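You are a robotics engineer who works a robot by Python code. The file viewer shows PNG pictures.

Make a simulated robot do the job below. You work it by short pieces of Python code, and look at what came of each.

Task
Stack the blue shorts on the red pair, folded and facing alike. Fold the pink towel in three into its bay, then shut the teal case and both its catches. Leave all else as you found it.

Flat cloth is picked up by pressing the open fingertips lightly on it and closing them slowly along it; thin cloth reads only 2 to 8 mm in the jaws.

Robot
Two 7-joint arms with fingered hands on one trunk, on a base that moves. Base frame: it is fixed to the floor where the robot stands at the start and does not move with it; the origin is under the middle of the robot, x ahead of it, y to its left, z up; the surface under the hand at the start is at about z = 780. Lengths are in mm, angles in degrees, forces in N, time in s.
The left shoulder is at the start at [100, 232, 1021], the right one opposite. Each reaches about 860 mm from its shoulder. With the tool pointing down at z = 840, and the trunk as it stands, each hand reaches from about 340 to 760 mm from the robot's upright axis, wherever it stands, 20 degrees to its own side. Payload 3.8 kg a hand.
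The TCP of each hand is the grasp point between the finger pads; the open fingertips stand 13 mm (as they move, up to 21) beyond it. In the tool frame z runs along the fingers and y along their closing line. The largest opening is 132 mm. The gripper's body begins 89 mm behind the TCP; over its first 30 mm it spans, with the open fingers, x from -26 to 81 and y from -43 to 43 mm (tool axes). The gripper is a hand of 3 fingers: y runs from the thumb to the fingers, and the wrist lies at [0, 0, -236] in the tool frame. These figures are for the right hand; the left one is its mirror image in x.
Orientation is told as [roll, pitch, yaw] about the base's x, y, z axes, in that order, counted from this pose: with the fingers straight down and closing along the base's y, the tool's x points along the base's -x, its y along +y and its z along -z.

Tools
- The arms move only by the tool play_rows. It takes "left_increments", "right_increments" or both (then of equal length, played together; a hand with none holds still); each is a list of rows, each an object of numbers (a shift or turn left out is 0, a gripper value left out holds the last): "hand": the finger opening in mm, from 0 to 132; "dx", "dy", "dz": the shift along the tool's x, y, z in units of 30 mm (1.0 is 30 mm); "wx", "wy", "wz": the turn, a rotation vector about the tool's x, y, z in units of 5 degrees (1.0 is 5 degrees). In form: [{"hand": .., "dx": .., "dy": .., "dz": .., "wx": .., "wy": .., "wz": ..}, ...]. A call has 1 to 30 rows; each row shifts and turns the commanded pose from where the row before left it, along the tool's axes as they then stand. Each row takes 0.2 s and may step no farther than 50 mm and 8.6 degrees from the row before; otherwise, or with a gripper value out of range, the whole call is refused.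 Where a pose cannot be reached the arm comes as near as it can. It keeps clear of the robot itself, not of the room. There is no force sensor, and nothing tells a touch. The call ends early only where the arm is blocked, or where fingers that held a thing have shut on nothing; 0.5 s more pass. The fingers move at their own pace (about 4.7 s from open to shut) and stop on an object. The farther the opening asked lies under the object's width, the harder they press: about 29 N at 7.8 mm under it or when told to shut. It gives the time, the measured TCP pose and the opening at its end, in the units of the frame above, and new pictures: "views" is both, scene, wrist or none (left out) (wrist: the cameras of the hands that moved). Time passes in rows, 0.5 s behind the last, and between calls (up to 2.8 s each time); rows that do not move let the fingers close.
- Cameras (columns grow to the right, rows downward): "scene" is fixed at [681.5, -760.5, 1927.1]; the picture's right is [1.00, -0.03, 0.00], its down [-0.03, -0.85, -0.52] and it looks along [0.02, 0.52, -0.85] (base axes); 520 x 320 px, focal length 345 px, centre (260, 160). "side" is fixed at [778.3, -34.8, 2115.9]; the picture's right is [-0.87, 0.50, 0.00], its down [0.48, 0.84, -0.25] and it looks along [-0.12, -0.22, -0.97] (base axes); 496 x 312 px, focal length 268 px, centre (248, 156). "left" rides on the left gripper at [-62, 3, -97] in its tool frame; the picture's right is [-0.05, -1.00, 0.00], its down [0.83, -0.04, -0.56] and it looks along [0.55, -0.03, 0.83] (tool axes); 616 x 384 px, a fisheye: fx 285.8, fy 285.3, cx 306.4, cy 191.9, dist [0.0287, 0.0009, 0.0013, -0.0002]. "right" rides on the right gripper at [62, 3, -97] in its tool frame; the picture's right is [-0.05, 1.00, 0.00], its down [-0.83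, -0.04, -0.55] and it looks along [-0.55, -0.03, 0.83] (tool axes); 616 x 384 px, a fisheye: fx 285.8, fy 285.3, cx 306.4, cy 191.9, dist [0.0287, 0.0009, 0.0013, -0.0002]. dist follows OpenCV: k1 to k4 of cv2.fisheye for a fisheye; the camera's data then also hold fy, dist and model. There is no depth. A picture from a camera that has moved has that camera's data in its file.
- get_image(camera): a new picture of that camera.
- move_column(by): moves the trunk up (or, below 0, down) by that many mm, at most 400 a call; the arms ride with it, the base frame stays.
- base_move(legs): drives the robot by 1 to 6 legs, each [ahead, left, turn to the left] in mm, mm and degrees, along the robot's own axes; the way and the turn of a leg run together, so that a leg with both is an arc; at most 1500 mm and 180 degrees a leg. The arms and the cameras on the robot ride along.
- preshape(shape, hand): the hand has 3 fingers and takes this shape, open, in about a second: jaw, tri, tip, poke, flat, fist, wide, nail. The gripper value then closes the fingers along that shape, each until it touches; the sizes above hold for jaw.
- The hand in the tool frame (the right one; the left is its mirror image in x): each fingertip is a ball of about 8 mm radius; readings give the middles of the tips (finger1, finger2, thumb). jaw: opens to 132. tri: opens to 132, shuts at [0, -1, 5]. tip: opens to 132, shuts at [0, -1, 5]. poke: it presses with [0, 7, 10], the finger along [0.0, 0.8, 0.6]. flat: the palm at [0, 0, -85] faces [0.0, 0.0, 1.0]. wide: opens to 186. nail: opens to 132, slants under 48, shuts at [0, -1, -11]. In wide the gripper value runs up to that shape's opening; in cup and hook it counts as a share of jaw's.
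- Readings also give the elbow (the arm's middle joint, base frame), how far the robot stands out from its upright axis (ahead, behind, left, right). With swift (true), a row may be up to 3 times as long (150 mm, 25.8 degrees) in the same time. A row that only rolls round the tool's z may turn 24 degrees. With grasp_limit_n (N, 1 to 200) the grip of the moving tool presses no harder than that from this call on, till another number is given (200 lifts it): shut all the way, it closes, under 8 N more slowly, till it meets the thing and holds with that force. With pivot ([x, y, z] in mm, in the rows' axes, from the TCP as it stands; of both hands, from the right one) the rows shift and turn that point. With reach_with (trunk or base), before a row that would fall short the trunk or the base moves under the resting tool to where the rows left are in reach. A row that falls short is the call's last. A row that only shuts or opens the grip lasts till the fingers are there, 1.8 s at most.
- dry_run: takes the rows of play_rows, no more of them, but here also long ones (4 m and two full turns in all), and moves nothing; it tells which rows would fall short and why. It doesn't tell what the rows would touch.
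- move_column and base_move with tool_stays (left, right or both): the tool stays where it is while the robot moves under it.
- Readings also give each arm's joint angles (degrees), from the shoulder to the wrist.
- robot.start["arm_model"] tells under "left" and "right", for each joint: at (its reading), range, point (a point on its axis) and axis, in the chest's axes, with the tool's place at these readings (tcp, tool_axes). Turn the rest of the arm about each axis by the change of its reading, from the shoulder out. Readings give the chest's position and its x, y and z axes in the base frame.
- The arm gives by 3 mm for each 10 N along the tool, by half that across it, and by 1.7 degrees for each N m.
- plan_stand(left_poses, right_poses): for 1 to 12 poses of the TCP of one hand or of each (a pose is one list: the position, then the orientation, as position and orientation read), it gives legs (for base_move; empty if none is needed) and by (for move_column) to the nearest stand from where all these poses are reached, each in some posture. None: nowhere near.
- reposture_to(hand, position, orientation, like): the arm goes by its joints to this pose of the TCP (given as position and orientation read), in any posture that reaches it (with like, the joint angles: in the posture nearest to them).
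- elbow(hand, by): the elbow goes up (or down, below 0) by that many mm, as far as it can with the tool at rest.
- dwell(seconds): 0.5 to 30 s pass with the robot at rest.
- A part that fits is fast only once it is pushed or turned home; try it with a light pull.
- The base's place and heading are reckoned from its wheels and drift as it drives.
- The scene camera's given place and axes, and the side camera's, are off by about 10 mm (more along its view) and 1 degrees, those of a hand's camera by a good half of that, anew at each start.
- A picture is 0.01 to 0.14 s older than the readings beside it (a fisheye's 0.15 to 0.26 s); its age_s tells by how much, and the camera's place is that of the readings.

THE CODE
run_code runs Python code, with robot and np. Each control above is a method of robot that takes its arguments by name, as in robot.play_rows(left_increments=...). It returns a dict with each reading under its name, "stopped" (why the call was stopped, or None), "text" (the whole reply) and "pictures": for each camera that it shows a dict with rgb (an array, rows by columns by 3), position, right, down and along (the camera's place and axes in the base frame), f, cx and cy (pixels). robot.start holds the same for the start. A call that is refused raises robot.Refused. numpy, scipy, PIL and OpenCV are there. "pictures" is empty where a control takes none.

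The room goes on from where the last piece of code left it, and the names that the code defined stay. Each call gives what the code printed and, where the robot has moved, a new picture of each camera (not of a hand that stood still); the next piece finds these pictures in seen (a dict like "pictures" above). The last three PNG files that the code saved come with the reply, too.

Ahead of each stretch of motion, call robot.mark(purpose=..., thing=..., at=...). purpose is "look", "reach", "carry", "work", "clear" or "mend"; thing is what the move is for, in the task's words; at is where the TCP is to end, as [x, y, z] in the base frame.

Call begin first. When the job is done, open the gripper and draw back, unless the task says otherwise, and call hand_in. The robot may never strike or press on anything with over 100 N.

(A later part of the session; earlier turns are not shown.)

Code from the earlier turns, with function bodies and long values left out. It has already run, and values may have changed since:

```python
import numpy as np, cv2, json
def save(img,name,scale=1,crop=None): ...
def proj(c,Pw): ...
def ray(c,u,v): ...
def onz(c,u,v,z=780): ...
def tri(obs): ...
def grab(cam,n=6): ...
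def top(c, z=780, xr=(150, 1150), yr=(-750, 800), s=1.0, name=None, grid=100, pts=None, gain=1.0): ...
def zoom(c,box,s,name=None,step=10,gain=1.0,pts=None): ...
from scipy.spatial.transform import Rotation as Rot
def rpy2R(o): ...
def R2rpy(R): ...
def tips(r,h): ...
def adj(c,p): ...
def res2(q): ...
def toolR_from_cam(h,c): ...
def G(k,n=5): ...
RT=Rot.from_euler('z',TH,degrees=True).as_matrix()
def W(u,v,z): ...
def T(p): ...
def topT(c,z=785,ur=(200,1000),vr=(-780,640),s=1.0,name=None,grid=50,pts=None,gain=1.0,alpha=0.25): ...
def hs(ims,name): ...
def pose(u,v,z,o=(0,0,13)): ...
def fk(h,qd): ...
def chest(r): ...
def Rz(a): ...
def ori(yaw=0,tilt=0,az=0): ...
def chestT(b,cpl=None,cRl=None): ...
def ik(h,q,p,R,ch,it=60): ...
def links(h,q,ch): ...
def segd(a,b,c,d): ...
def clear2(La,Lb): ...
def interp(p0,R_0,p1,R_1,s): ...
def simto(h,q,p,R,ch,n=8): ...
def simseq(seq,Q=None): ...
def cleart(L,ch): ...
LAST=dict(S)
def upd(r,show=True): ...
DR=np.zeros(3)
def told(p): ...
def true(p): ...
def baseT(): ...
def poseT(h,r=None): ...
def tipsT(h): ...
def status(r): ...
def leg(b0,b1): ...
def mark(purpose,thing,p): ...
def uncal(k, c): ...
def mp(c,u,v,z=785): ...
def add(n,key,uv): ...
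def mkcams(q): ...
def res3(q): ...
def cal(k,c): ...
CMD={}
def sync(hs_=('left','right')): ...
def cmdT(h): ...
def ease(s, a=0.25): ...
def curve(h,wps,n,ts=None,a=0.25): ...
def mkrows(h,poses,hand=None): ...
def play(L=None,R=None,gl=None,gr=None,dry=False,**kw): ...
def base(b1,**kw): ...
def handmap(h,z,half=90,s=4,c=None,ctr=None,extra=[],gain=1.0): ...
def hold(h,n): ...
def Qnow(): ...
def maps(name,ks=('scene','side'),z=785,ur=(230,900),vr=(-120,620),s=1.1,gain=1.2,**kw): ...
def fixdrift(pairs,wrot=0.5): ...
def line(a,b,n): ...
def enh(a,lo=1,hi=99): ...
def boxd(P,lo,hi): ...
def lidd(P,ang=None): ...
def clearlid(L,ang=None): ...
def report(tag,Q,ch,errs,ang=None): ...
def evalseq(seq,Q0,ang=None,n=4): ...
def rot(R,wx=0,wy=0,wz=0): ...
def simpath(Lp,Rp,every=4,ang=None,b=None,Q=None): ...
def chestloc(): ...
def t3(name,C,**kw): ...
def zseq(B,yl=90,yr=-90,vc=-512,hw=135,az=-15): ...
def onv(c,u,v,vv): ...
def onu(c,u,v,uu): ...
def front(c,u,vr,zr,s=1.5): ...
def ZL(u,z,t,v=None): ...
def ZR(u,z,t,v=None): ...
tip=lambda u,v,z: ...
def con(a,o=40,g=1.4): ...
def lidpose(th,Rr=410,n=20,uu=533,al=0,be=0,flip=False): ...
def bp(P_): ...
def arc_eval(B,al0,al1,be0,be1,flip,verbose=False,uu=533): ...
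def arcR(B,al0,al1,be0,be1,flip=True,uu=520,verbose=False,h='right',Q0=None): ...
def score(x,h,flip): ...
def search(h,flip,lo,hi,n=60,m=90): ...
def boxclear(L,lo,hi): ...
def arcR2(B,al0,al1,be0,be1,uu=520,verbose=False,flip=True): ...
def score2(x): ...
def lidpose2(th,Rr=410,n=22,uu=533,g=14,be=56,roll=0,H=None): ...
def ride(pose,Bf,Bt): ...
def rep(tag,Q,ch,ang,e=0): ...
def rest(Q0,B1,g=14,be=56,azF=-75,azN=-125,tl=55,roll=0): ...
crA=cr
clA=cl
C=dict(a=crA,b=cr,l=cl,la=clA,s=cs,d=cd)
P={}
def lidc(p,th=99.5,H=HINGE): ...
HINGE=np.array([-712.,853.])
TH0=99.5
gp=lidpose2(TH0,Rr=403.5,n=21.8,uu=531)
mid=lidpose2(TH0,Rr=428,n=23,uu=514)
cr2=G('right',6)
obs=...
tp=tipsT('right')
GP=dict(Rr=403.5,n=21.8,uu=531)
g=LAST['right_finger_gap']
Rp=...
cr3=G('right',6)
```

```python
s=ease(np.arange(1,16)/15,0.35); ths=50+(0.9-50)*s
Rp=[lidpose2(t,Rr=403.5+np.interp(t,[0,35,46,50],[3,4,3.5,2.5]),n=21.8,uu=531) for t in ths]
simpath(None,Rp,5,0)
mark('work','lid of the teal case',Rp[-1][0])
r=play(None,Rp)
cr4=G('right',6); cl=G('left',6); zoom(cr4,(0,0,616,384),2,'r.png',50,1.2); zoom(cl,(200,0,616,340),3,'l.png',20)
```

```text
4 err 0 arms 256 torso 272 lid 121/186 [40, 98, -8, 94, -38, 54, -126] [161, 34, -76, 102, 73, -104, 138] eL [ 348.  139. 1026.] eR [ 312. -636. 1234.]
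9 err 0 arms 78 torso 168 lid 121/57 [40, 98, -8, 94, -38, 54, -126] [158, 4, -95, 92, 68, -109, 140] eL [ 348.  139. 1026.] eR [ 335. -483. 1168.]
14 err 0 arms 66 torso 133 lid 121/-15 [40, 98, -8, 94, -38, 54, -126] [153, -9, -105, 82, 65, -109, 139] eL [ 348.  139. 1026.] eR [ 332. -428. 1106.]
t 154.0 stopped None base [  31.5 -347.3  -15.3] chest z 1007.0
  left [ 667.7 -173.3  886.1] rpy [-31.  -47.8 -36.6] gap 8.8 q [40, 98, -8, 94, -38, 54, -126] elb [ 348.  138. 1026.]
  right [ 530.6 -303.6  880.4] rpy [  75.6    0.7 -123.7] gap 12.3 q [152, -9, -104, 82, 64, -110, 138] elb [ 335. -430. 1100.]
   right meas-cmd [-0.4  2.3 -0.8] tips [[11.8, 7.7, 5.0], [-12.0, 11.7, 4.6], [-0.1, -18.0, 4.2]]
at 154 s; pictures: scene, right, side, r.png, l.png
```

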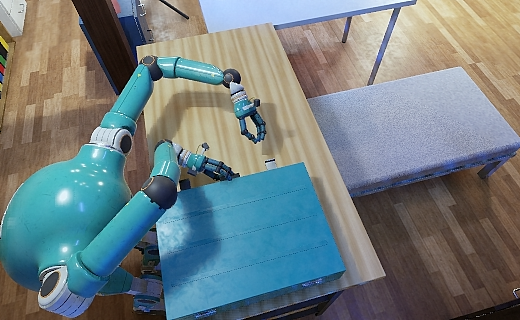

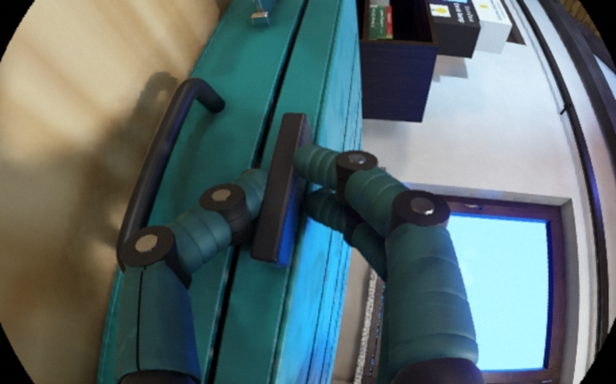

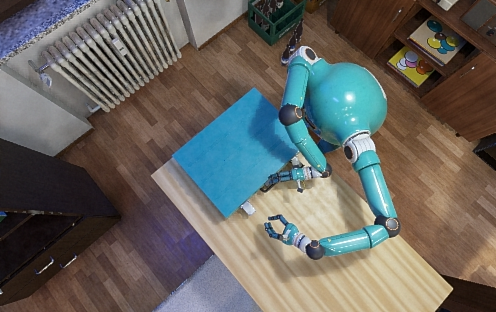

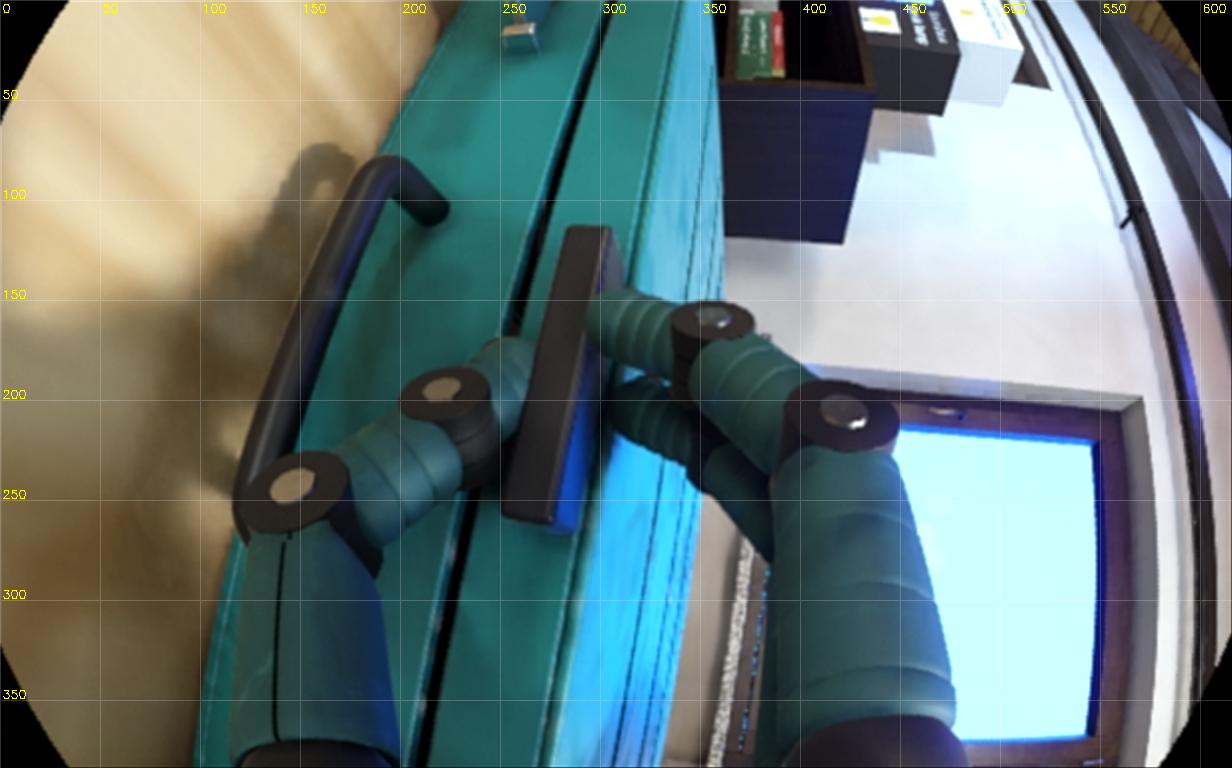

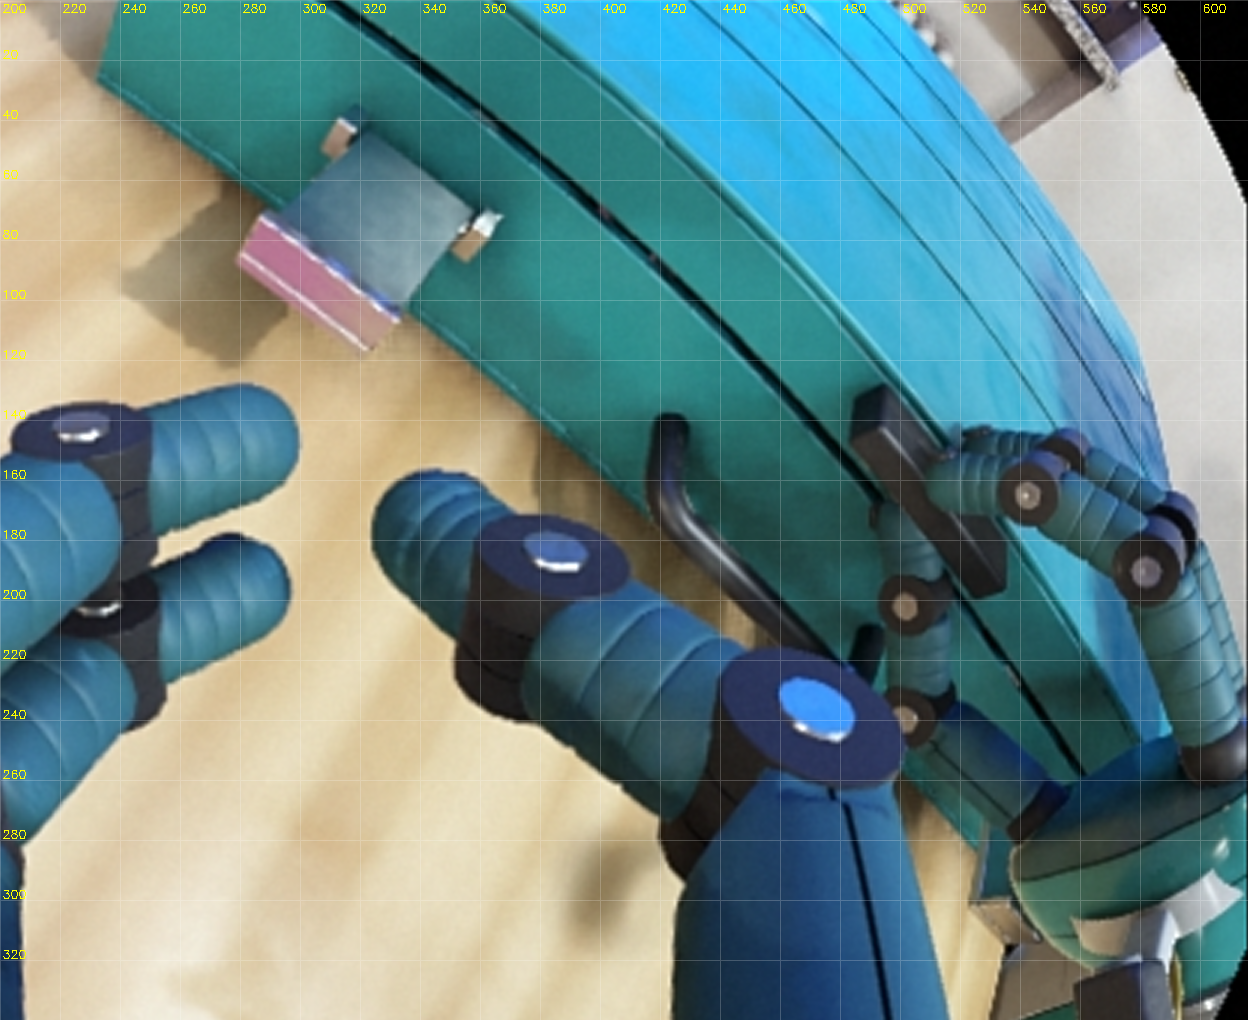

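```python
p0,R0r=cmdT('right'); pm=poseT('right')[0]
dn=(np.array([p0[0],p0[1]+1.5,p0[2]-3.5]),lidpose2(0.4)[1])
Rpark=ori(0,50,-20)
for Rk,pk in[(ori(0,50,-20),(500,-540,1040)),(ori(-40,45,-20),(500,-540,1040)),(ori(-90,45,-25),(500,-560,1040)),(ori(-130,50,-25),(500,-560,1040))]:
    print('turn',np.degrees(Rot.from_matrix(R0r.T@Rk).magnitude()).round())
    Rp=curve('right',[(dn[0]+[8,20,3],dn[1]),(dn[0]+[22,22,45],interp(np.zeros(3),dn[1],np.zeros(3),Rk,0.1)[1]),(np.array([540,-390,1000]),interp(np.zeros(3),dn[1],np.zeros(3),Rk,0.5)[1]),(pk,Rk)],20)
    simpath(None,Rp,3,0)
```

```text
turn 119.0
2 err 0 arms 63 torso 141 lid 121/7 [40, 98, -8, 94, -38, 54, -126] [152, -12, -104, 75, 63, -108, 130] eL [ 348.  138. 1025.] eR [ 328. -417. 1093.]
5 err 0 arms 71 torso 164 lid 121/45 [40, 98, -8, 94, -38, 54, -126] [159, -1, -100, 86, 64, -104, 107] eL [ 348.  138. 1025.] eR [ 328. -456. 1155.]
8 err 0 arms 124 torso 167 lid 121/81 [40, 98, -8, 94, -38, 54, -126] [163, 17, -99, 106, 66, -98, 85] eL [ 348.  138. 1025.] eR [ 325. -544. 1214.]
11 err 0 arms 195 torso 189 lid 121/107 [40, 98, -8, 94, -38, 54, -126] [166, 34, -98, 118, 69, -90, 57] eL [ 348.  138. 1025.] eR [ 302. -629. 1245.]
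14 err 0 arms 266 torso 223 lid 121/128 [40, 98, -8, 94, -38, 54, -126] [167, 48, -97, 124, 76, -86, 24] eL [ 348.  138. 1025.] eR [ 268. -706. 1254.]
17 err 0 arms 311 torso 247 lid 121/136 [40, 98, -8, 94, -38, 54, -126] [168, 57, -97, 126, 81, -85, 0] eL [ 348.  138. 1025.] eR [ 242. -749. 1251.]
19 err 0 arms 318 torso 251 lid 121/137 [40, 98, -8, 94, -38, 54, -126] [168, 59, -97, 126, 82, -85, -5] eL [ 348.  138. 1025.] eR [ 238. -757. 1249.]
turn 83.0
2 err 0 arms 63 torso 138 lid 121/6 [40, 98, -8, 94, -38, 54, -126] [151, -13, -104, 75, 63, -109, 133] eL [ 348.  138. 1025.] eR [ 328. -415. 1090.]
5 err 0 arms 71 torso 169 lid 121/43 [40, 98, -8, 94, -38, 54, -126] [157, -2, -98, 83, 64, -105, 115] eL [ 348.  138. 1025.] eR [ 332. -454. 1146.]
8 err 0 arms 128 torso 181 lid 121/80 [40, 98, -8, 94, -38, 54, -126] [160, 17, -95, 103, 67, -100, 99] eL [ 348.  138. 1025.] eR [ 333. -545. 1202.]
11 err 0 arms 201 torso 204 lid 121/107 [40, 98, -8, 94, -38, 54, -126] [162, 33, -93, 114, 72, -94, 78] eL [ 348.  138. 1025.] eR [ 315. -633. 1231.]
14 err 0 arms 276 torso 240 lid 121/128 [40, 98, -8, 94, -38, 54, -126] [163, 49, -91, 120, 79, -89, 53] eL [ 348.  138. 1025.] eR [ 282. -712. 1239.]
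17 err 0 arms 325 torso 264 lid 121/137 [40, 98, -8, 94, -38, 54, -126] [163, 58, -91, 123, 85, -88, 34] eL [ 348.  138. 1025.] eR [ 254. -758. 1234.]
19 err 0 arms 334 torso 265 lid 121/138 [40, 98, -8, 94, -38, 54, -126] [163, 60, -91, 123, 86, -88, 30] eL [ 348.  138. 1025.] eR [ 249. -766. 1233.]
turn 43.0
2 err 0 arms 62 torso 138 lid 121/6 [40, 98, -8, 94, -38, 54, -126] [151, -13, -104, 75, 63, -109, 134] eL [ 348.  138. 1025.] eR [ 328. -414. 1089.]
5 err 0 arms 70 torso 171 lid 121/39 [40, 98, -8, 94, -38, 54, -126] [156, -5, -98, 78, 65, -106, 123] eL [ 348.  138. 1025.] eR [ 331. -443. 1133.]
8 err 0 arms 128 torso 195 lid 121/79 [40, 98, -8, 94, -38, 54, -126] [158, 14, -93, 97, 69, -105, 115] eL [ 348.  138. 1025.] eR [ 340. -533. 1187.]
11 err 0 arms 199 torso 216 lid 121/108 [40, 98, -8, 94, -38, 54, -126] [158, 31, -89, 110, 73, -101, 104] eL [ 348.  138. 1025.] eR [ 330. -625. 1213.]
14 err 0 arms 276 torso 247 lid 121/129 [40, 98, -8, 94, -38, 54, -126] [158, 47, -86, 118, 79, -98, 91] eL [ 348.  138. 1025.] eR [ 299. -710. 1220.]
17 err 0 arms 331 torso 272 lid 121/137 [40, 98, -8, 94, -38, 54, -126] [157, 58, -84, 122, 83, -96, 79] eL [ 348.  138. 1025.] eR [ 269. -766. 1214.]
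19 err 0 arms 341 torso 277 lid 121/138 [40, 98, -8, 94, -38, 54, -126] [157, 60, -84, 122, 84, -96, 77] eL [ 348.  138. 1025.] eR [ 262. -776. 1212.]
turn 28.0
2 err 0 arms 62 torso 138 lid 121/6 [40, 98, -8, 94, -38, 54, -126] [151, -13, -104, 75, 63, -109, 134] eL [ 348.  138. 1025.] eR [ 328. -414. 1089.]
5 err 0 arms 69 torso 171 lid 121/39 [40, 98, -8, 94, -38, 54, -126] [155, -6, -98, 77, 65, -108, 128] eL [ 348.  138. 1025.] eR [ 331. -439. 1129.]
8 err 0 arms 124 torso 196 lid 121/78 [40, 98, -8, 94, -38, 54, -126] [157, 12, -92, 95, 68, -108, 130] eL [ 348.  138. 1025.] eR [ 343. -524. 1179.]
11 err 0 arms 188 torso 211 lid 121/107 [40, 98, -8, 94, -38, 54, -126] [156, 29, -88, 109, 71, -106, 129] eL [ 348.  138. 1025.] eR [ 337. -614. 1203.]
14 err 0 arms 260 torso 234 lid 121/129 [40, 98, -8, 94, -38, 54, -126] [155, 45, -84, 119, 75, -104, 126] eL [ 348.  138. 1025.] eR [ 312. -703. 1208.]
17 err 0 arms 314 torso 253 lid 121/136 [40, 98, -8, 94, -38, 54, -126] [153, 57, -81, 125, 77, -101, 121] eL [ 348.  138. 1025.] eR [ 281. -765. 1201.]
19 err 0 arms 325 torso 257 lid 121/137 [40, 98, -8, 94, -38, 54, -126] [153, 59, -80, 126, 78, -100, 120] eL [ 348.  138. 1025.] eR [ 273. -776. 1199.]
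at 154 s; pictures: none, as the robot has not moved
```

```python
a=zoom(cr3,(90,90,150,140),9,None,5); b=zoom(crA,(238,165,278,198),13.6,None,5); b=b[:450]; 
a=a[:448];b=b[:448]
hs([a,b],'a.png')
a=zoom(clA,(365,0,430,35),9,None,5); b=zoom(clA,(520,125,565,190),9,None,5); a=np.pad(a,((0,b.shape[0]-a.shape[0]),(0,0),(0,0))); hs([a,b],'b.png')
zoom(cl,(265,25,385,125),9,'c.png',5)
```

```text
at 154 s; pictures: a.png, b.png, c.png
```

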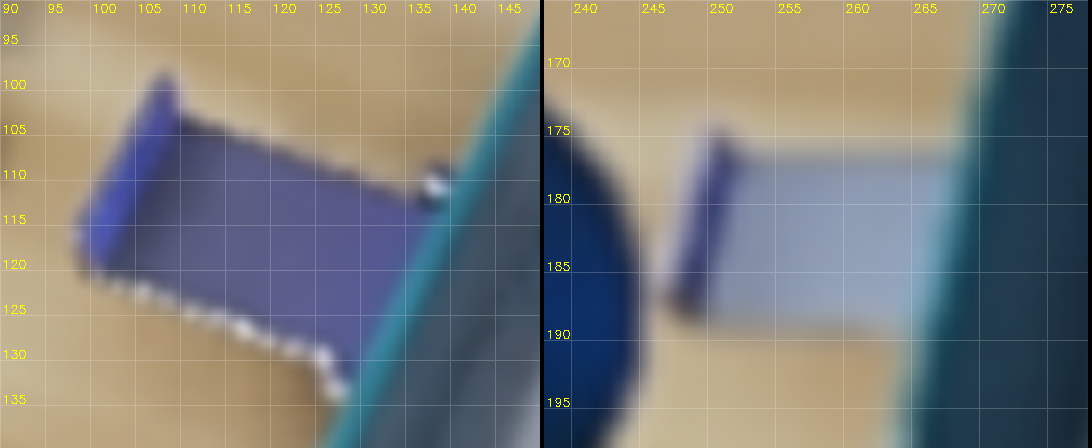

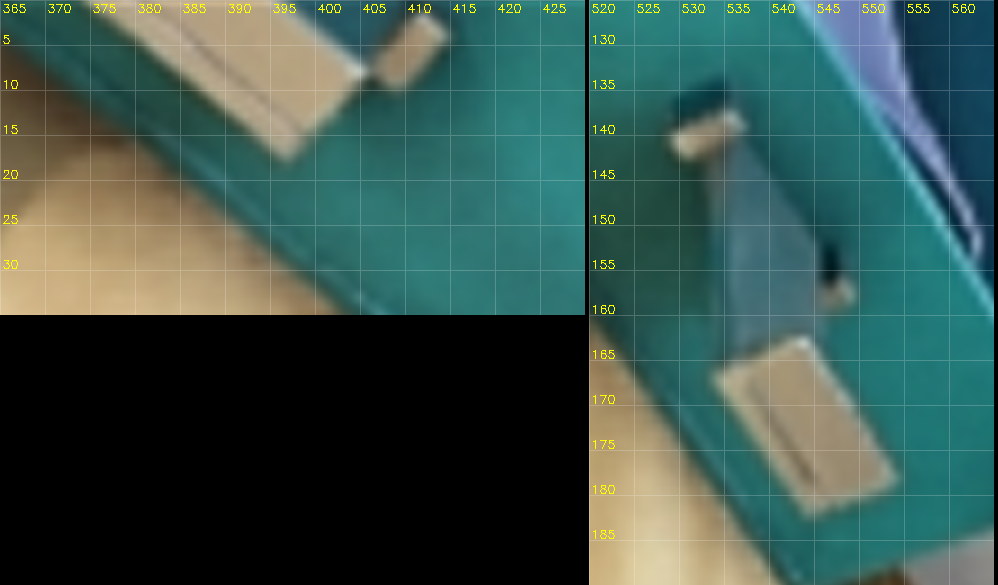

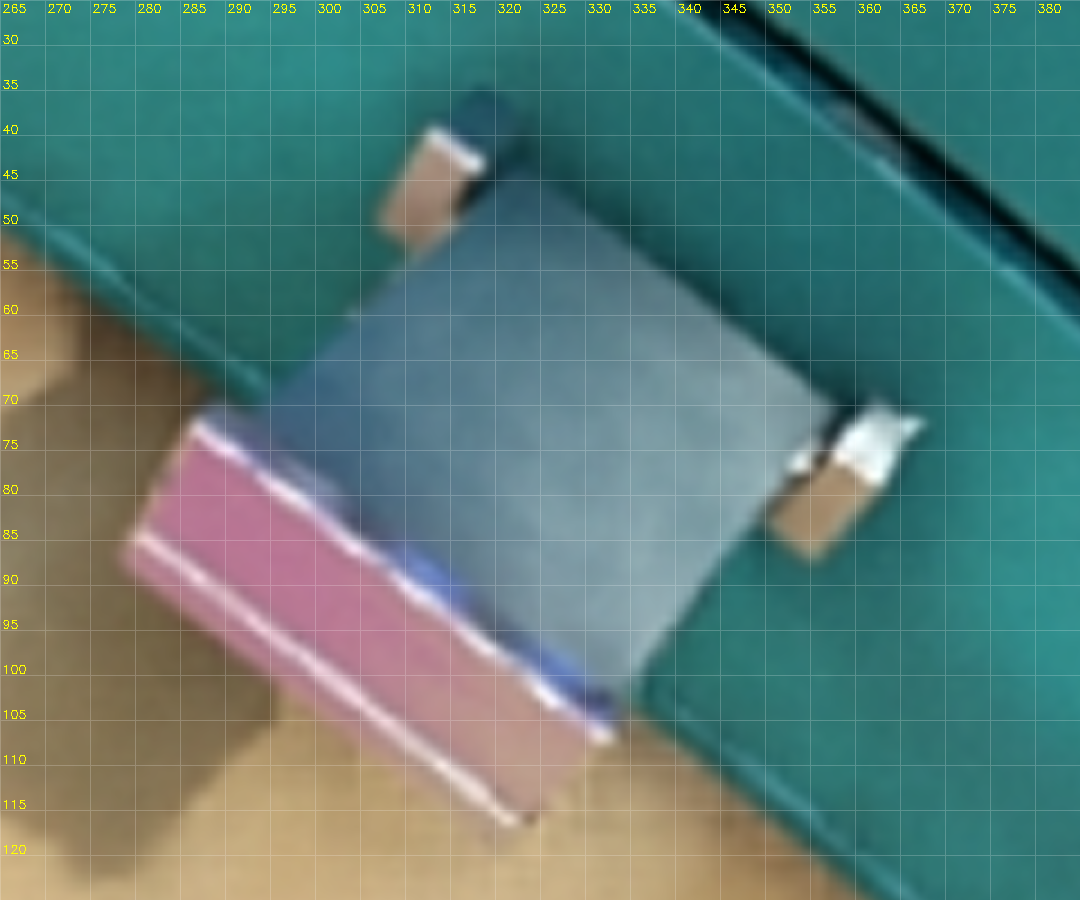

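```python
C.update(l=cl,r3=cr3,r4=cr4)
for nm,o in [('lip top near',dict(l=(332.5,107),la=(405.5,8),r3=(98,116))),('lip top near L only',dict(l=(332.5,107),la=(405.5,8))),('lip top far',dict(l=(286.5,72.5),r3=(108,98))),
 ('plate bottom near',dict(l=(320.5,119.5),la=(397,17.8))),('block near top outer',dict(l=(363,78.5),la=(415,3.8))),('block near bot outer',dict(l=(355,87),la=(409,10)))]:
    p=t3(nm,C,**o); print('    ',p.round(1))
print('near catch from clA on known u')
for nm,px,u in[('lip top far',(544,162.5),392),('lip top near',(554.3,178.3),355),('bot far',(533.5,166.5),392),('bot near',(544.5,182.5),355),('block far top',(536,137.5),398),('block far bot',(529,140.5),398)]:
    print(nm,T(onu(clA,*px,u)).round(1) if True else None)
for nm,px in[('root far',(322,44)),('root near',(357.5,70)),('lid top edge',(366,17)),('gap',(361,38.5))]:
    print(nm,[T(onv(cl,*px,v)).round(1) for v in(-318,-313)])
```

```text
lip top near [ 674. -253.  841.] [[0.7, -0.3], [-0.6, -0.2], [-0.3, 0.2]]
     [ 674.4 -253.2  841.1]
lip top near L only [ 674. -252.  842.] [[0.6, 0.5], [-0.4, -0.2]]
     [ 674.2 -251.9  841.8]
lip top far [ 713. -253.  839.] [[0.5, 0.9], [0.2, -0.3]]
     [ 712.7 -253.3  839.4]
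plate bottom near [ 674. -251.  825.] [[1.0, 0.7], [-0.6, -0.4]]
     [ 674.3 -251.4  824.5]
block near top outer [ 667. -308.  833.] [[0.6, 0.4], [-0.4, -0.2]]
     [ 667.4 -307.6  833. ]
block near bot outer [ 667. -308.  820.] [[0.5, 0.3], [-0.3, -0.2]]
     [ 667.5 -308.4  819.6]
near catch from clA on known u
lip top far [ 326.9 -326.7  844.8]
lip top near [ 290.7 -318.9  844.6]
bot far [ 326.8 -327.   826.6]
bot near [ 291.  -317.5  827.2]
block far top [ 320.5 -380.9  835.9]
block far bot [ 320.4 -381.5  822.5]
root far [array([ 622.9, -470.2,  826.8]), array([ 623.3, -465.1,  830.6])]
root near [array([ 586.6, -461.8,  828.1]), array([ 587.9, -457. ,  832. ])]
lid top edge [array([ 607.4, -466.6,  873.3]), array([ 608.2, -461.7,  876. ])]
gap [array([ 600.5, -465. ,  855.2]), array([ 601.5, -460.1,  858.4])]
at 154 s; pictures: none, as the robot has not moved
```

```python
CH=np.array([-313.,826.5]); GL=104
def cpose(phi,uu,R,s=52,d=10,tipl=np.array([0,GL/2+8,5.])):
    f=np.radians(phi); c=CH+s*np.array([np.cos(f),np.sin(f)])+d*np.array([np.sin(f),-np.cos(f)])
    return np.array([uu,c[0],c[1]])-R@tipl,R
def tippose(p,R,tipl=np.array([0,GL/2+8,5.])): return np.asarray(p,float)-R@tipl,R
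RF=ori(-88,57,-88)@Rz(-90); print(RF.round(2).T)
Rk=ori(-100,45,-25); pk=np.array([495,-545,1030.])
I3=lambda Ra,Rb,s: interp(np.zeros(3),Ra,np.zeros(3),Rb,s)[1]
Rp=[(p0+(dn[0]-p0)*0.6,I3(R0r,dn[1],0.6)),dn,dn,dn]
sv=CMD['right']
def curvefrom(h,start,wps,n,**kw):
    sv=CMD[h]; CMD[h]=(RT@told(start[0]),RT@Rz(DR[2])@start[1])
    try: return curve(h,wps,n,**kw)
    finally: CMD[h]=sv
Rp+=curvefrom('right',dn,[(dn[0]+[5,23,1],dn[1]),(dn[0]+[16,27,45],I3(dn[1],Rk,0.08)),(np.array([535,-385,995]),I3(dn[1],Rk,0.5)),(pk,Rk)],17,ts=[0.16,0.32,0.64,1.0])
preF=tippose((693.5,-229,810),RF)
Lp=curve('left',[(preF[0]+[-6,45,18],I3(cmdT('left')[1],RF,0.7)),preF],21)
Q=simpath(Lp,Rp,3,0); print(np.array([p for p,_ in Rp]).round(0).tolist())
ch=chestT(baseT(),*chestloc())
for azN,tl in[(-110,57),(-115,60),(-105,65)]:
    Q2={h:Q[h].copy() for h in Q}; RN=ori(azN,tl,azN)@Rz(-90)
    for tag,P_ in[('F0',cpose(-5,693,RF)),('F45',cpose(45,693,RF)),('F90',cpose(90,693,RF)),('mid',tippose((560,-220,860),I3(RF,RN,0.5))),('Npre',tippose((373,-229,810),RN)),('N45',cpose(45,373,RN)),('N90',cpose(90,373,RN))]:
        Q2['left'],ep,er=simto('left',Q2['left'],*P_,ch,n=6); rep(tag,Q2,ch,0,ep+3*er)
```

```text
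[[-1.   -0.03 -0.  ]
 [-0.02  0.54 -0.84]
 [ 0.03 -0.84 -0.54]]
2 err 0 arms 64 torso 133 lid 120/-14 [43, 98, -10, 94, -39, 55, -123] [151, -10, -105, 82, 64, -110, 138] eL [ 351.  137. 1024.] eR [ 334. -428. 1098.]
5 err 0 arms 57 torso 133 lid 116/-7 [51, 96, -16, 91, -41, 59, -113] [151, -11, -104, 80, 64, -110, 137] eL [ 363.  130. 1015.] eR [ 332. -422. 1095.]
8 err 0 arms 44 torso 143 lid 105/13 [58, 93, -21, 89, -43, 62, -101] [152, -12, -103, 74, 63, -109, 131] eL [ 378.  121. 1004.] eR [ 327. -415. 1095.]
11 err 0 arms 70 torso 180 lid 91/52 [65, 90, -25, 86, -44, 64, -89] [157, 2, -95, 86, 67, -107, 122] eL [392. 110. 995.] eR [ 336. -474. 1157.]
14 err 0 arms 167 torso 206 lid 72/97 [69, 87, -29, 84, -45, 65, -78] [157, 26, -89, 107, 72, -104, 113] eL [406.  98. 986.] eR [ 337. -602. 1204.]
17 err 0 arms 271 torso 245 lid 47/123 [73, 83, -33, 83, -46, 64, -68] [156, 49, -84, 120, 80, -100, 98] eL [419.  85. 975.] eR [ 300. -721. 1212.]
20 err 0 arms 313 torso 263 lid 37/128 [74, 82, -34, 83, -46, 64, -65] [155, 58, -82, 123, 83, -98, 90] eL [424.  80. 971.] eR [ 276. -766. 1206.]
[[531.0, -305.0, 879.0], [531.0, -304.0, 878.0], [531.0, -304.0, 878.0], [531.0, -304.0, 878.0], [531.0, -303.0, 878.0], [532.0, -297.0, 878.0], [533.0, -289.0, 878.0], [535.0, -282.0, 879.0], [541.0, -279.0, 891.0], [547.0, -277.0, 918.0], [546.0, -284.0, 939.0], [544.0, -308.0, 959.0], [540.0, -342.0, 977.0], [536.0, -376.0, 992.0], [531.0, -407.0, 1003.0], [524.0, -440.0, 1012.0], [515.0, -474.0, 1021.0], [507.0, -504.0, 1026.0], [500.0, -527.0, 1029.0], [496.0, -540.0, 1030.0], [495.0, -545.0, 1030.0]]
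F0       err 0 arms 311 torso 263 lid 69/175 [77, 79, -36, 85, -50, 61, -60] [155, 58, -82, 123, 83, -98, 90] eL [435.  67. 967.] eR [ 276. -766. 1206.]
F45      err 0 arms 288 torso 263 lid 85/175 [83, 80, -36, 85, -50, 64, -55] [155, 58, -82, 123, 83, -98, 90] eL [441.  62. 984.] eR [ 276. -766. 1206.]
F90      err 0 arms 256 torso 263 lid 79/175 [89, 77, -38, 85, -54, 64, -50] [155, 58, -82, 123, 83, -98, 90] eL [456.  43. 989.] eR [ 276. -766. 1206.]
mid      err 0 arms 246 torso 263 lid 127/175 [56, 104, -23, 108, -25, 59, -74] [155, 58, -82, 123, 83, -98, 90] eL [ 351.  131. 1059.] eR [ 276. -766. 1206.]
Npre     err 0 arms 261 torso 155 lid 97/175 [54, 131, -45, 143, 2, 43, -115] [155, 58, -82, 123, 83, -98, 90] eL [ 280.  110. 1177.] eR [ 276. -766. 1206.]
N45      err 0 arms 202 torso 154 lid 82/175 [53, 131, -29, 144, 4, 41, -101] [155, 58, -82, 123, 83, -98, 90] eL [ 282.  105. 1183.] eR [ 276. -766. 1206.]
N90      err 0 arms 165 torso 156 lid 77/175 [44, 128, -10, 142, 3, 37, -90] [155, 58, -82, 123, 83, -98, 90] eL [ 302.   99. 1178.] eR [ 276. -766. 1206.]
F0       err 0 arms 311 torso 263 lid 69/175 [77, 79, -36, 85, -50, 61, -60] [155, 58, -82, 123, 83, -98, 90] eL [435.  67. 967.] eR [ 276. -766. 1206.]
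F45      err 0 arms 288 torso 263 lid 85/175 [83, 80, -36, 85, -50, 64, -55] [155, 58, -82, 123, 83, -98, 90] eL [441.  62. 984.] eR [ 276. -766. 1206.]
F90      err 0 arms 256 torso 263 lid 79/175 [89, 77, -38, 85, -54, 64, -50] [155, 58, -82, 123, 83, -98, 90] eL [456.  43. 989.] eR [ 276. -766. 1206.]
mid      err 0 arms 247 torso 263 lid 128/175 [56, 102, -22, 106, -25, 62, -75] [155, 58, -82, 123, 83, -98, 90] eL [ 356.  130. 1047.] eR [ 276. -766. 1206.]
Npre     err 0 arms 262 torso 155 lid 99/175 [48, 128, -40, 139, 3, 48, -118] [155, 58, -82, 123, 83, -98, 90] eL [ 295.  110. 1168.] eR [ 276. -766. 1206.]
N45      err 0 arms 204 torso 154 lid 83/175 [49, 128, -26, 140, 4, 46, -105] [155, 58, -82, 123, 83, -98, 90] eL [ 296.  107. 1172.] eR [ 276. -766. 1206.]
N90      err 0 arms 166 torso 157 lid 77/175 [38, 124, -6, 139, 2, 43, -93] [155, 58, -82, 123, 83, -98, 90] eL [ 316.  104. 1161.] eR [ 276. -766. 1206.]
F0       err 0 arms 311 torso 263 lid 69/175 [77, 79, -36, 85, -50, 61, -60] [155, 58, -82, 123, 83, -98, 90] eL [435.  67. 967.] eR [ 276. -766. 1206.]
F45      err 0 arms 288 torso 263 lid 85/175 [83, 80, -36, 85, -50, 64, -55] [155, 58, -82, 123, 83, -98, 90] eL [441.  62. 984.] eR [ 276. -766. 1206.]
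F90      err 0 arms 256 torso 263 lid 79/175 [89, 77, -38, 85, -54, 64, -50] [155, 58, -82, 123, 83, -98, 90] eL [456.  43. 989.] eR [ 276. -766. 1206.]
mid      err 0 arms 249 torso 263 lid 132/175 [46, 107, -18, 108, -16, 55, -81] [155, 58, -82, 123, 83, -98, 90] eL [ 341.  133. 1073.] eR [ 276. -766. 1206.]
Npre     err 0 arms 264 torso 160 lid 110/175 [52, 132, -53, 142, 16, 46, -132] [155, 58, -82, 123, 83, -98, 90] eL [ 278.  108. 1181.] eR [ 276. -766. 1206.]
N45      err 1 arms 205 torso 160 lid 90/175 [41, 142, -33, 144, 33, 47, -135] [155, 58, -82, 123, 83, -98, 90] eL [ 277.   61. 1230.] eR [ 276. -766. 1206.]
N90      err 4 arms 166 torso 163 lid 80/175 [36, 147, -21, 144, 43, 47, -135] [155, 58, -82, 123, 83, -98, 90] eL [ 279.   34. 1250.] eR [ 276. -766. 1206.]
at 154 s; pictures: none, as the robot has not moved
```

```python
Lp=hold('left',5)+curve('left',[(preF[0]+[-6,40,14],I3(cmdT('left')[1],RF,0.7)),preF],16)
Q=simpath(Lp,Rp,4,0)
gr=[None]*21; gr[1]=25; gr[12]=110
mark('reach','far catch of the teal case',preF[0])
r=play(Lp,Rp,gl=GL,gr=gr,grasp_limit_n=200)
cl=G('left',6); zoom(cl,(0,0,616,384),2,'l.png',50)
```

```text
3 err 0 arms 66 torso 133 lid 121/-14 [40, 99, -7, 95, -38, 54, -126] [151, -10, -105, 82, 64, -110, 138] eL [ 348.  138. 1026.] eR [ 334. -428. 1098.]
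7 err 0 arms 56 torso 135 lid 119/8 [45, 98, -12, 93, -39, 56, -120] [151, -13, -104, 75, 63, -110, 134] eL [ 354.  135. 1021.] eR [ 326. -412. 1088.]
11 err 0 arms 73 torso 180 lid 101/52 [59, 92, -22, 89, -43, 62, -100] [157, 2, -95, 86, 67, -107, 122] eL [ 380.  120. 1002.] eR [ 336. -474. 1157.]
15 err 0 arms 203 torso 218 lid 72/108 [69, 87, -29, 85, -45, 64, -80] [157, 34, -87, 112, 75, -102, 108] eL [405. 100. 986.] eR [ 329. -644. 1210.]
19 err 0 arms 308 torso 261 lid 39/127 [74, 82, -34, 83, -46, 64, -65] [155, 57, -82, 123, 83, -98, 91] eL [423.  81. 972.] eR [ 279. -761. 1207.]
20 err 0 arms 313 torso 263 lid 37/128 [74, 82, -34, 83, -46, 64, -65] [155, 58, -82, 123, 83, -98, 90] eL [424.  80. 972.] eR [ 276. -766. 1206.]
t 158.6 stopped None base [  31.5 -347.3  -15.3] chest z 1006.6
  left [ 694.1 -257.7  863.1] rpy [-56.7   0.    2. ] gap 102.0 q [74, 82, -34, 83, -47, 64, -64] elb [424.  79. 971.]
  right [ 494.4 -545.8 1029.6] rpy [  43.9  -10.6 -104.2] gap 108.2 q [157, 58, -84, 123, 84, -96, 90] elb [ 270. -765. 1213.]
   left meas-cmd [-0.3 -0.3  0.1] tips [[-11.4, 59.3, 4.1], [11.8, 59.5, 5.0], [0.0, -60.9, 4.1]]
   right meas-cmd [-0.6 -0.8 -0.4] tips [[11.7, 62.7, 5.0], [-11.6, 61.9, 5.5], [-0.2, -64.2, 3.7]]
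at 159 s; pictures: scene, right, left, side, l.png
```

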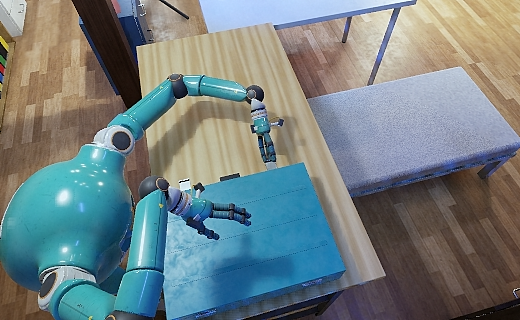

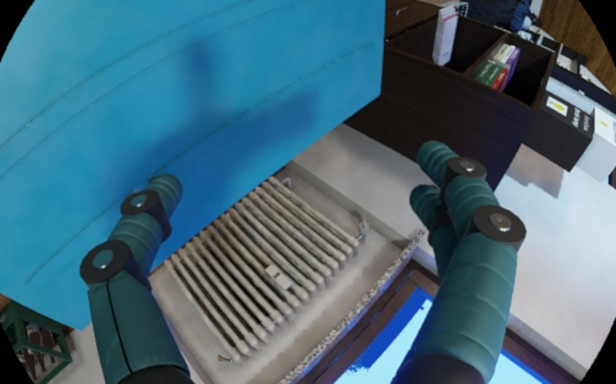

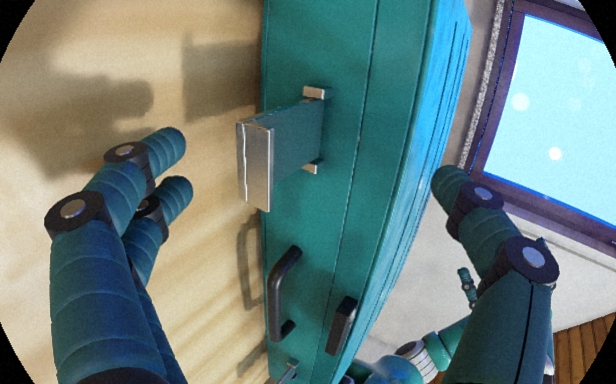

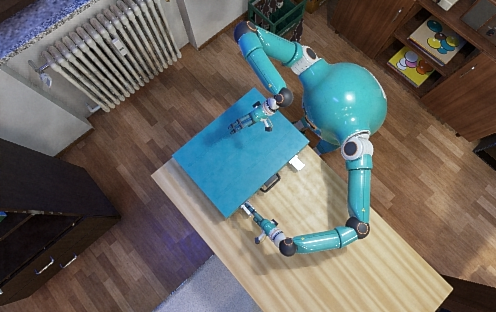

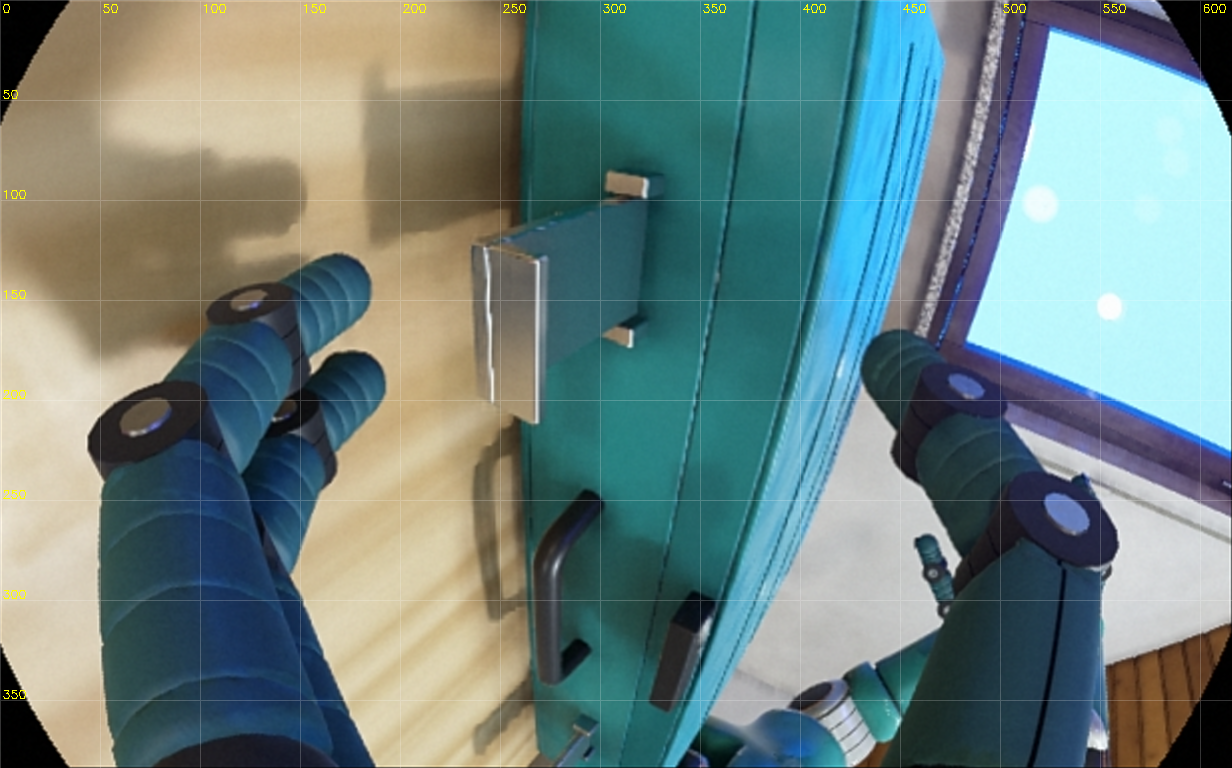

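```python
lprev=C['l']; C['m']=cl
for nm,o in [('lip top near',dict(l=(332.5,107),m=(269.5,211))),('lip top far',dict(l=(286.5,72.5),m=(269.5,130))),('plate bottom far',dict(l=(278,87),m=(236,122.5))),('block far top outer',dict(l=(312.5,39.5),m=(321.5,88.5))),('block far bot outer',dict(l=(307,50),m=(303,85.5))),('block near top outer',dict(l=(363,78.5),m=(316,173.5)))]:
    p=t3(nm,C,**o); print('    ',p.round(1))
print('lid top',onv(cl,409,130,-318).round(1),'seam',onv(cl,360,130,-318).round(1),'bottom',onv(cl,261,100,-318).round(1))
tp=tipsT('left'); print(np.round(tp,1),[np.round(proj(cl,W(*p)),1) for p in tp])
zoom(cl,(140,70,430,230),4,'l.png',10,1.2)
```

```text
lip top near [ 675. -250.  846.] [[1.3, -2.5], [-4.1, 0.9]]
     [ 675.3 -250.2  846.1]
lip top far [ 713. -249.  846.] [[1.2, -2.6], [-5.0, 1.2]]
     [ 712.6 -249.5  846.5]
plate bottom far [ 713. -248.  830.] [[1.1, -1.9], [-3.7, 0.6]]
     [ 712.5 -248.4  830.5]
block far top outer [ 719. -303.  837.] [[0.3, -1.3], [-2.0, 0.7]]
     [ 719.2 -303.1  837.5]
block far bot outer [ 719. -303.  825.] [[0.5, -1.6], [-2.5, 0.8]]
     [ 718.7 -303.3  825.5]
block near top outer [ 669. -303.  839.] [[0.7, -1.9], [-2.7, 0.8]]
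     [ 669.  -302.7  838.7]
lid top [ 705.7 -318.   884.4] seam [ 697.8 -318.   857.3] bottom [ 700.9 -318.   784.5]
[[ 704.5 -228.2  811.3]
 [ 681.4 -229.7  810.6]
 [ 695.4 -294.6  911.7]] [array([166.3, 146. ]), array([176.7, 191.9]), array([448. , 182.2])]
at 159 s; pictures: l.png
```

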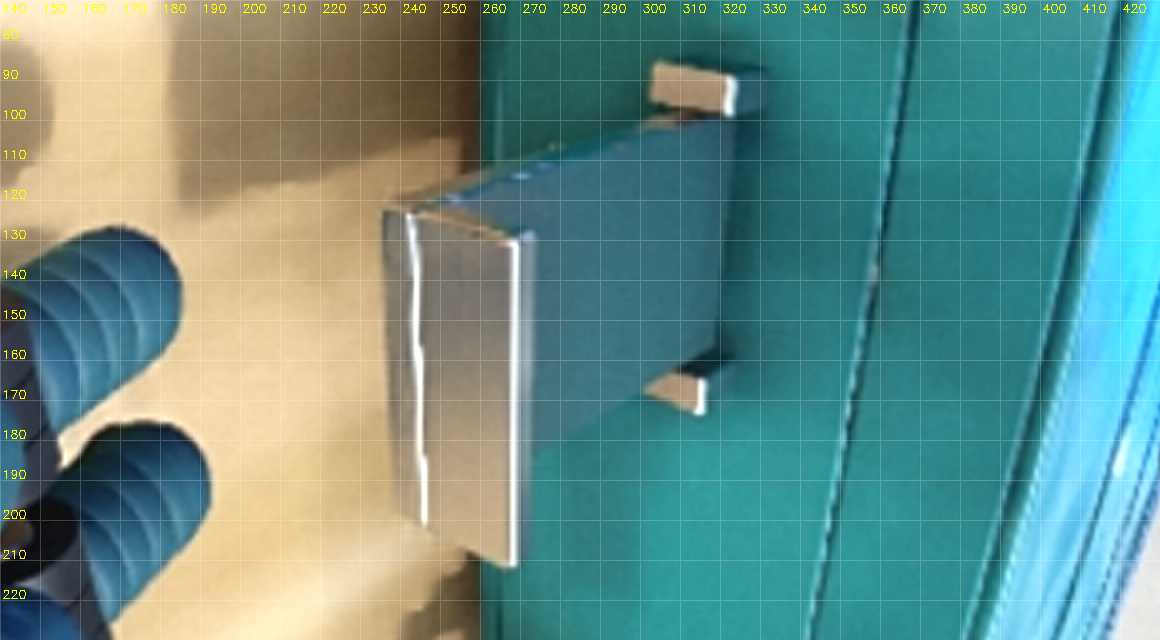

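```python
CH=np.array([-311.5,830.])
def flip(uu,R,over=2.5):
    return [cpose(-9,uu,R,s=53),cpose(15,uu,R,s=51),cpose(40,uu,R,s=51),cpose(65,uu,R,s=51),cpose(90,uu,R,s=50,d=10-over)]
wp=flip(693.5,RF)
Lp=curve('left',wp,13,a=0.3)
print([(p+R@np.array([0,GL/2+8,5.])).round(0).tolist() for p,R in Lp])
mark('work','far catch of the teal case',wp[-1][0])
r=play(Lp,None)
cl2=G('left',6); zoom(cl2,(0,0,616,384),2,'l.png',50); print(np.round(tipsT('left'),1))
```

```text
[[693.0, -232.0, 810.0], [693.0, -240.0, 810.0], [693.0, -251.0, 810.0], [694.0, -260.0, 811.0], [694.0, -260.0, 819.0], [694.0, -260.0, 835.0], [694.0, -263.0, 848.0], [694.0, -269.0, 860.0], [694.0, -278.0, 870.0], [694.0, -288.0, 876.0], [694.0, -297.0, 879.0], [694.0, -302.0, 880.0], [694.0, -304.0, 880.0]]
t 161.7 stopped None base [  31.5 -347.3  -15.3] chest z 1006.6
  left [ 694.2 -330.3  933.8] rpy [-56.8   0.    2. ] gap 105.2 q [88, 77, -37, 85, -54, 65, -49] elb [457.  42. 988.]
  right [ 494.5 -545.2 1029.9] rpy [  44.   -10.7 -104.2] gap 108.2 q [157, 58, -84, 123, 84, -96, 90] elb [ 270. -764. 1213.]
   left meas-cmd [-0.3  2.1  0.8] tips [[-11.7, 61.6, 5.5], [11.8, 62.3, 5.3], [0.0, -60.9, 4.1]]
[[ 704.8 -300.8  879.2]
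 [ 681.3 -301.1  878.8]
 [ 695.4 -367.1  982.5]]
at 162 s; pictures: scene, left, side, l.png
```

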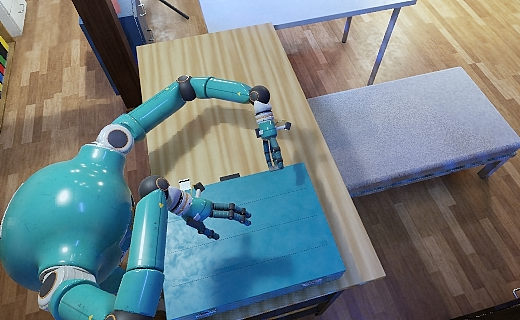

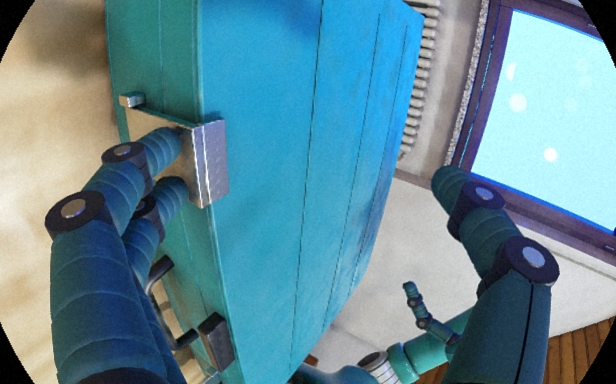

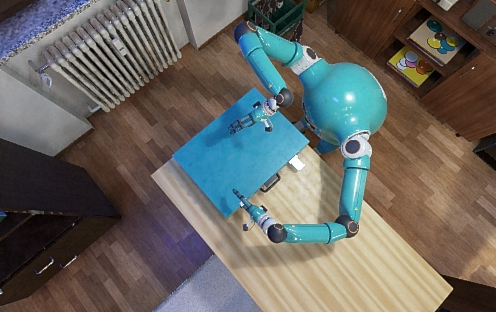

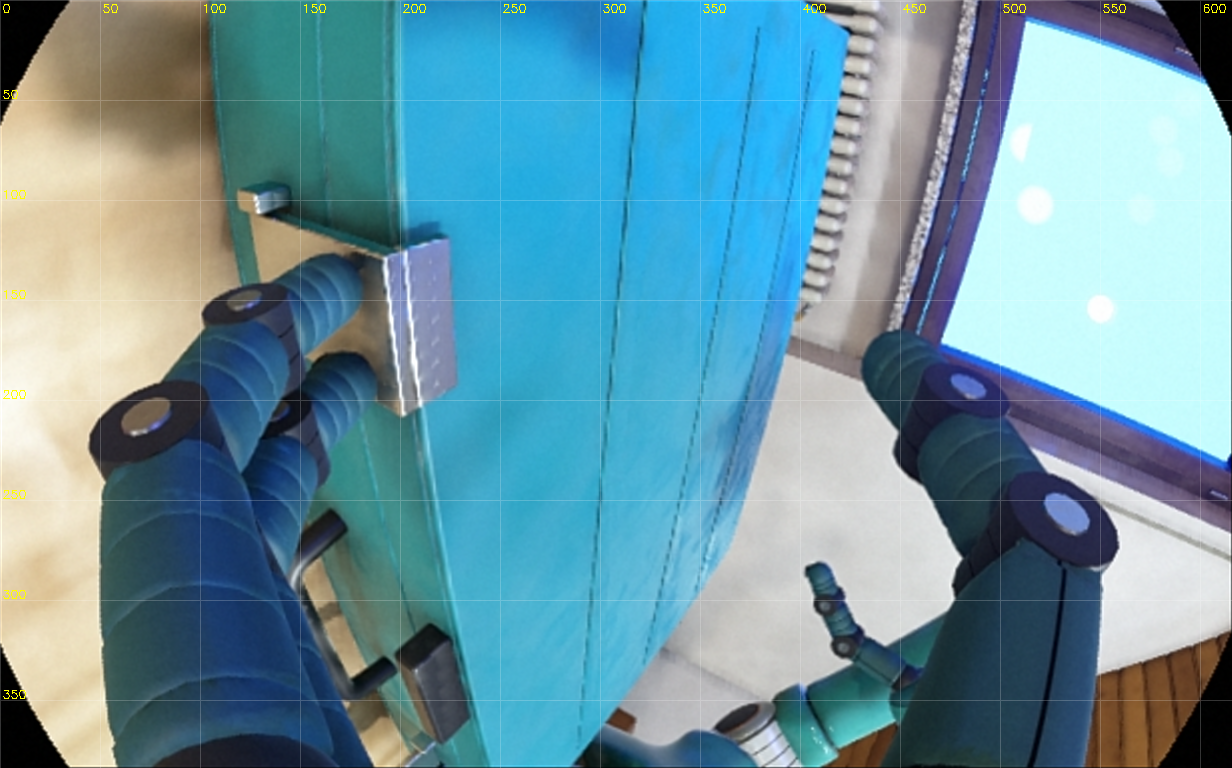

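```python
cl2=G('left',10); zoom(cl2,(105,80,245,220),7,'l.png',5,1.1)
```

```text
at 162 s; pictures: l.png
```

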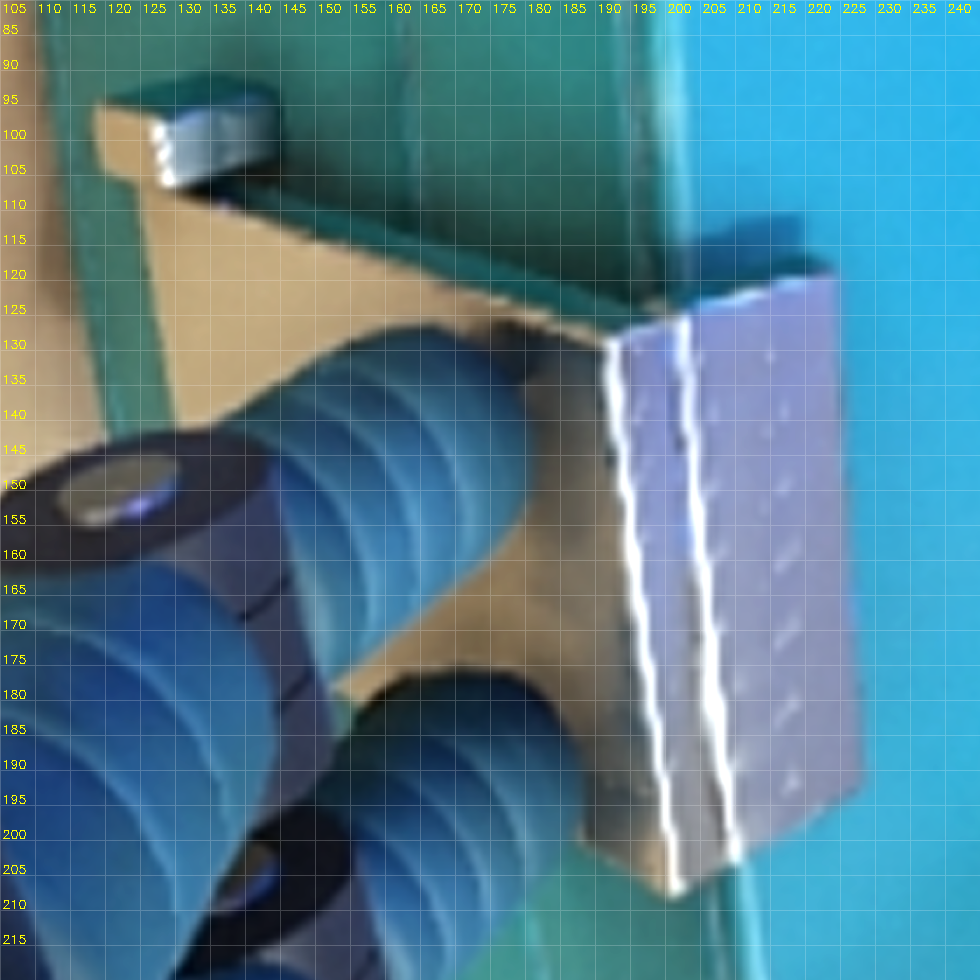

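```python
def ang2(c,a,b,u):
    A=onu(c,*a,u);B=onu(c,*b,u); print(A.round(1),B.round(1),'angle %.1f len %.1f'%(np.degrees(np.arctan2(B[2]-A[2],B[1]-A[1])),np.linalg.norm(B-A)))
ang2(cl2,(124.5,106.3),(192,128.7),713); ang2(cl2,(146,107.8),(196,123.3),713); ang2(cl2,(192,128.7),(224,119),713)
ang2(cl2,(127.5,97.5),(143,93.5),719);ang2(cl2,(118,95),(127.5,97.5),719)
print('open state:'); ang2(cl,(303,99.5),(236,122.3),713)
print(onu(cl2,200.5,207.5,675).round(1))
zoom(cl2,(150,300,270,384),8,'l.png',10,1.1)
cs=G('scene',8); cd=G('side',8)
hs([topT(c,828,(300,440),(-340,-220),4,None,grid=20) for c in (cs,cd)],'a.png')
```

```text
[ 713.  -305.6  831.8] [ 713.  -306.1  894.2] angle 90.4 len 62.4
[ 713.  -310.7  847.7] [ 713.  -310.9  890.4] angle 90.2 len 42.6
[ 713.  -306.1  894.2] [ 713.  -321.4  895.5] angle 175.1 len 15.3
[ 719.  -304.7  840.1] [ 719.  -313.4  840.8] angle 175.7 len 8.7
[ 719.  -304.6  827.3] [ 719.  -304.7  840.1] angle 90.3 len 12.8
open state:
[ 713.  -298.7  830.6] [ 713.  -249.1  831.9] angle 1.4 len 49.6
[ 675.  -306.8  891.6]
at 162 s; pictures: l.png, a.png
```

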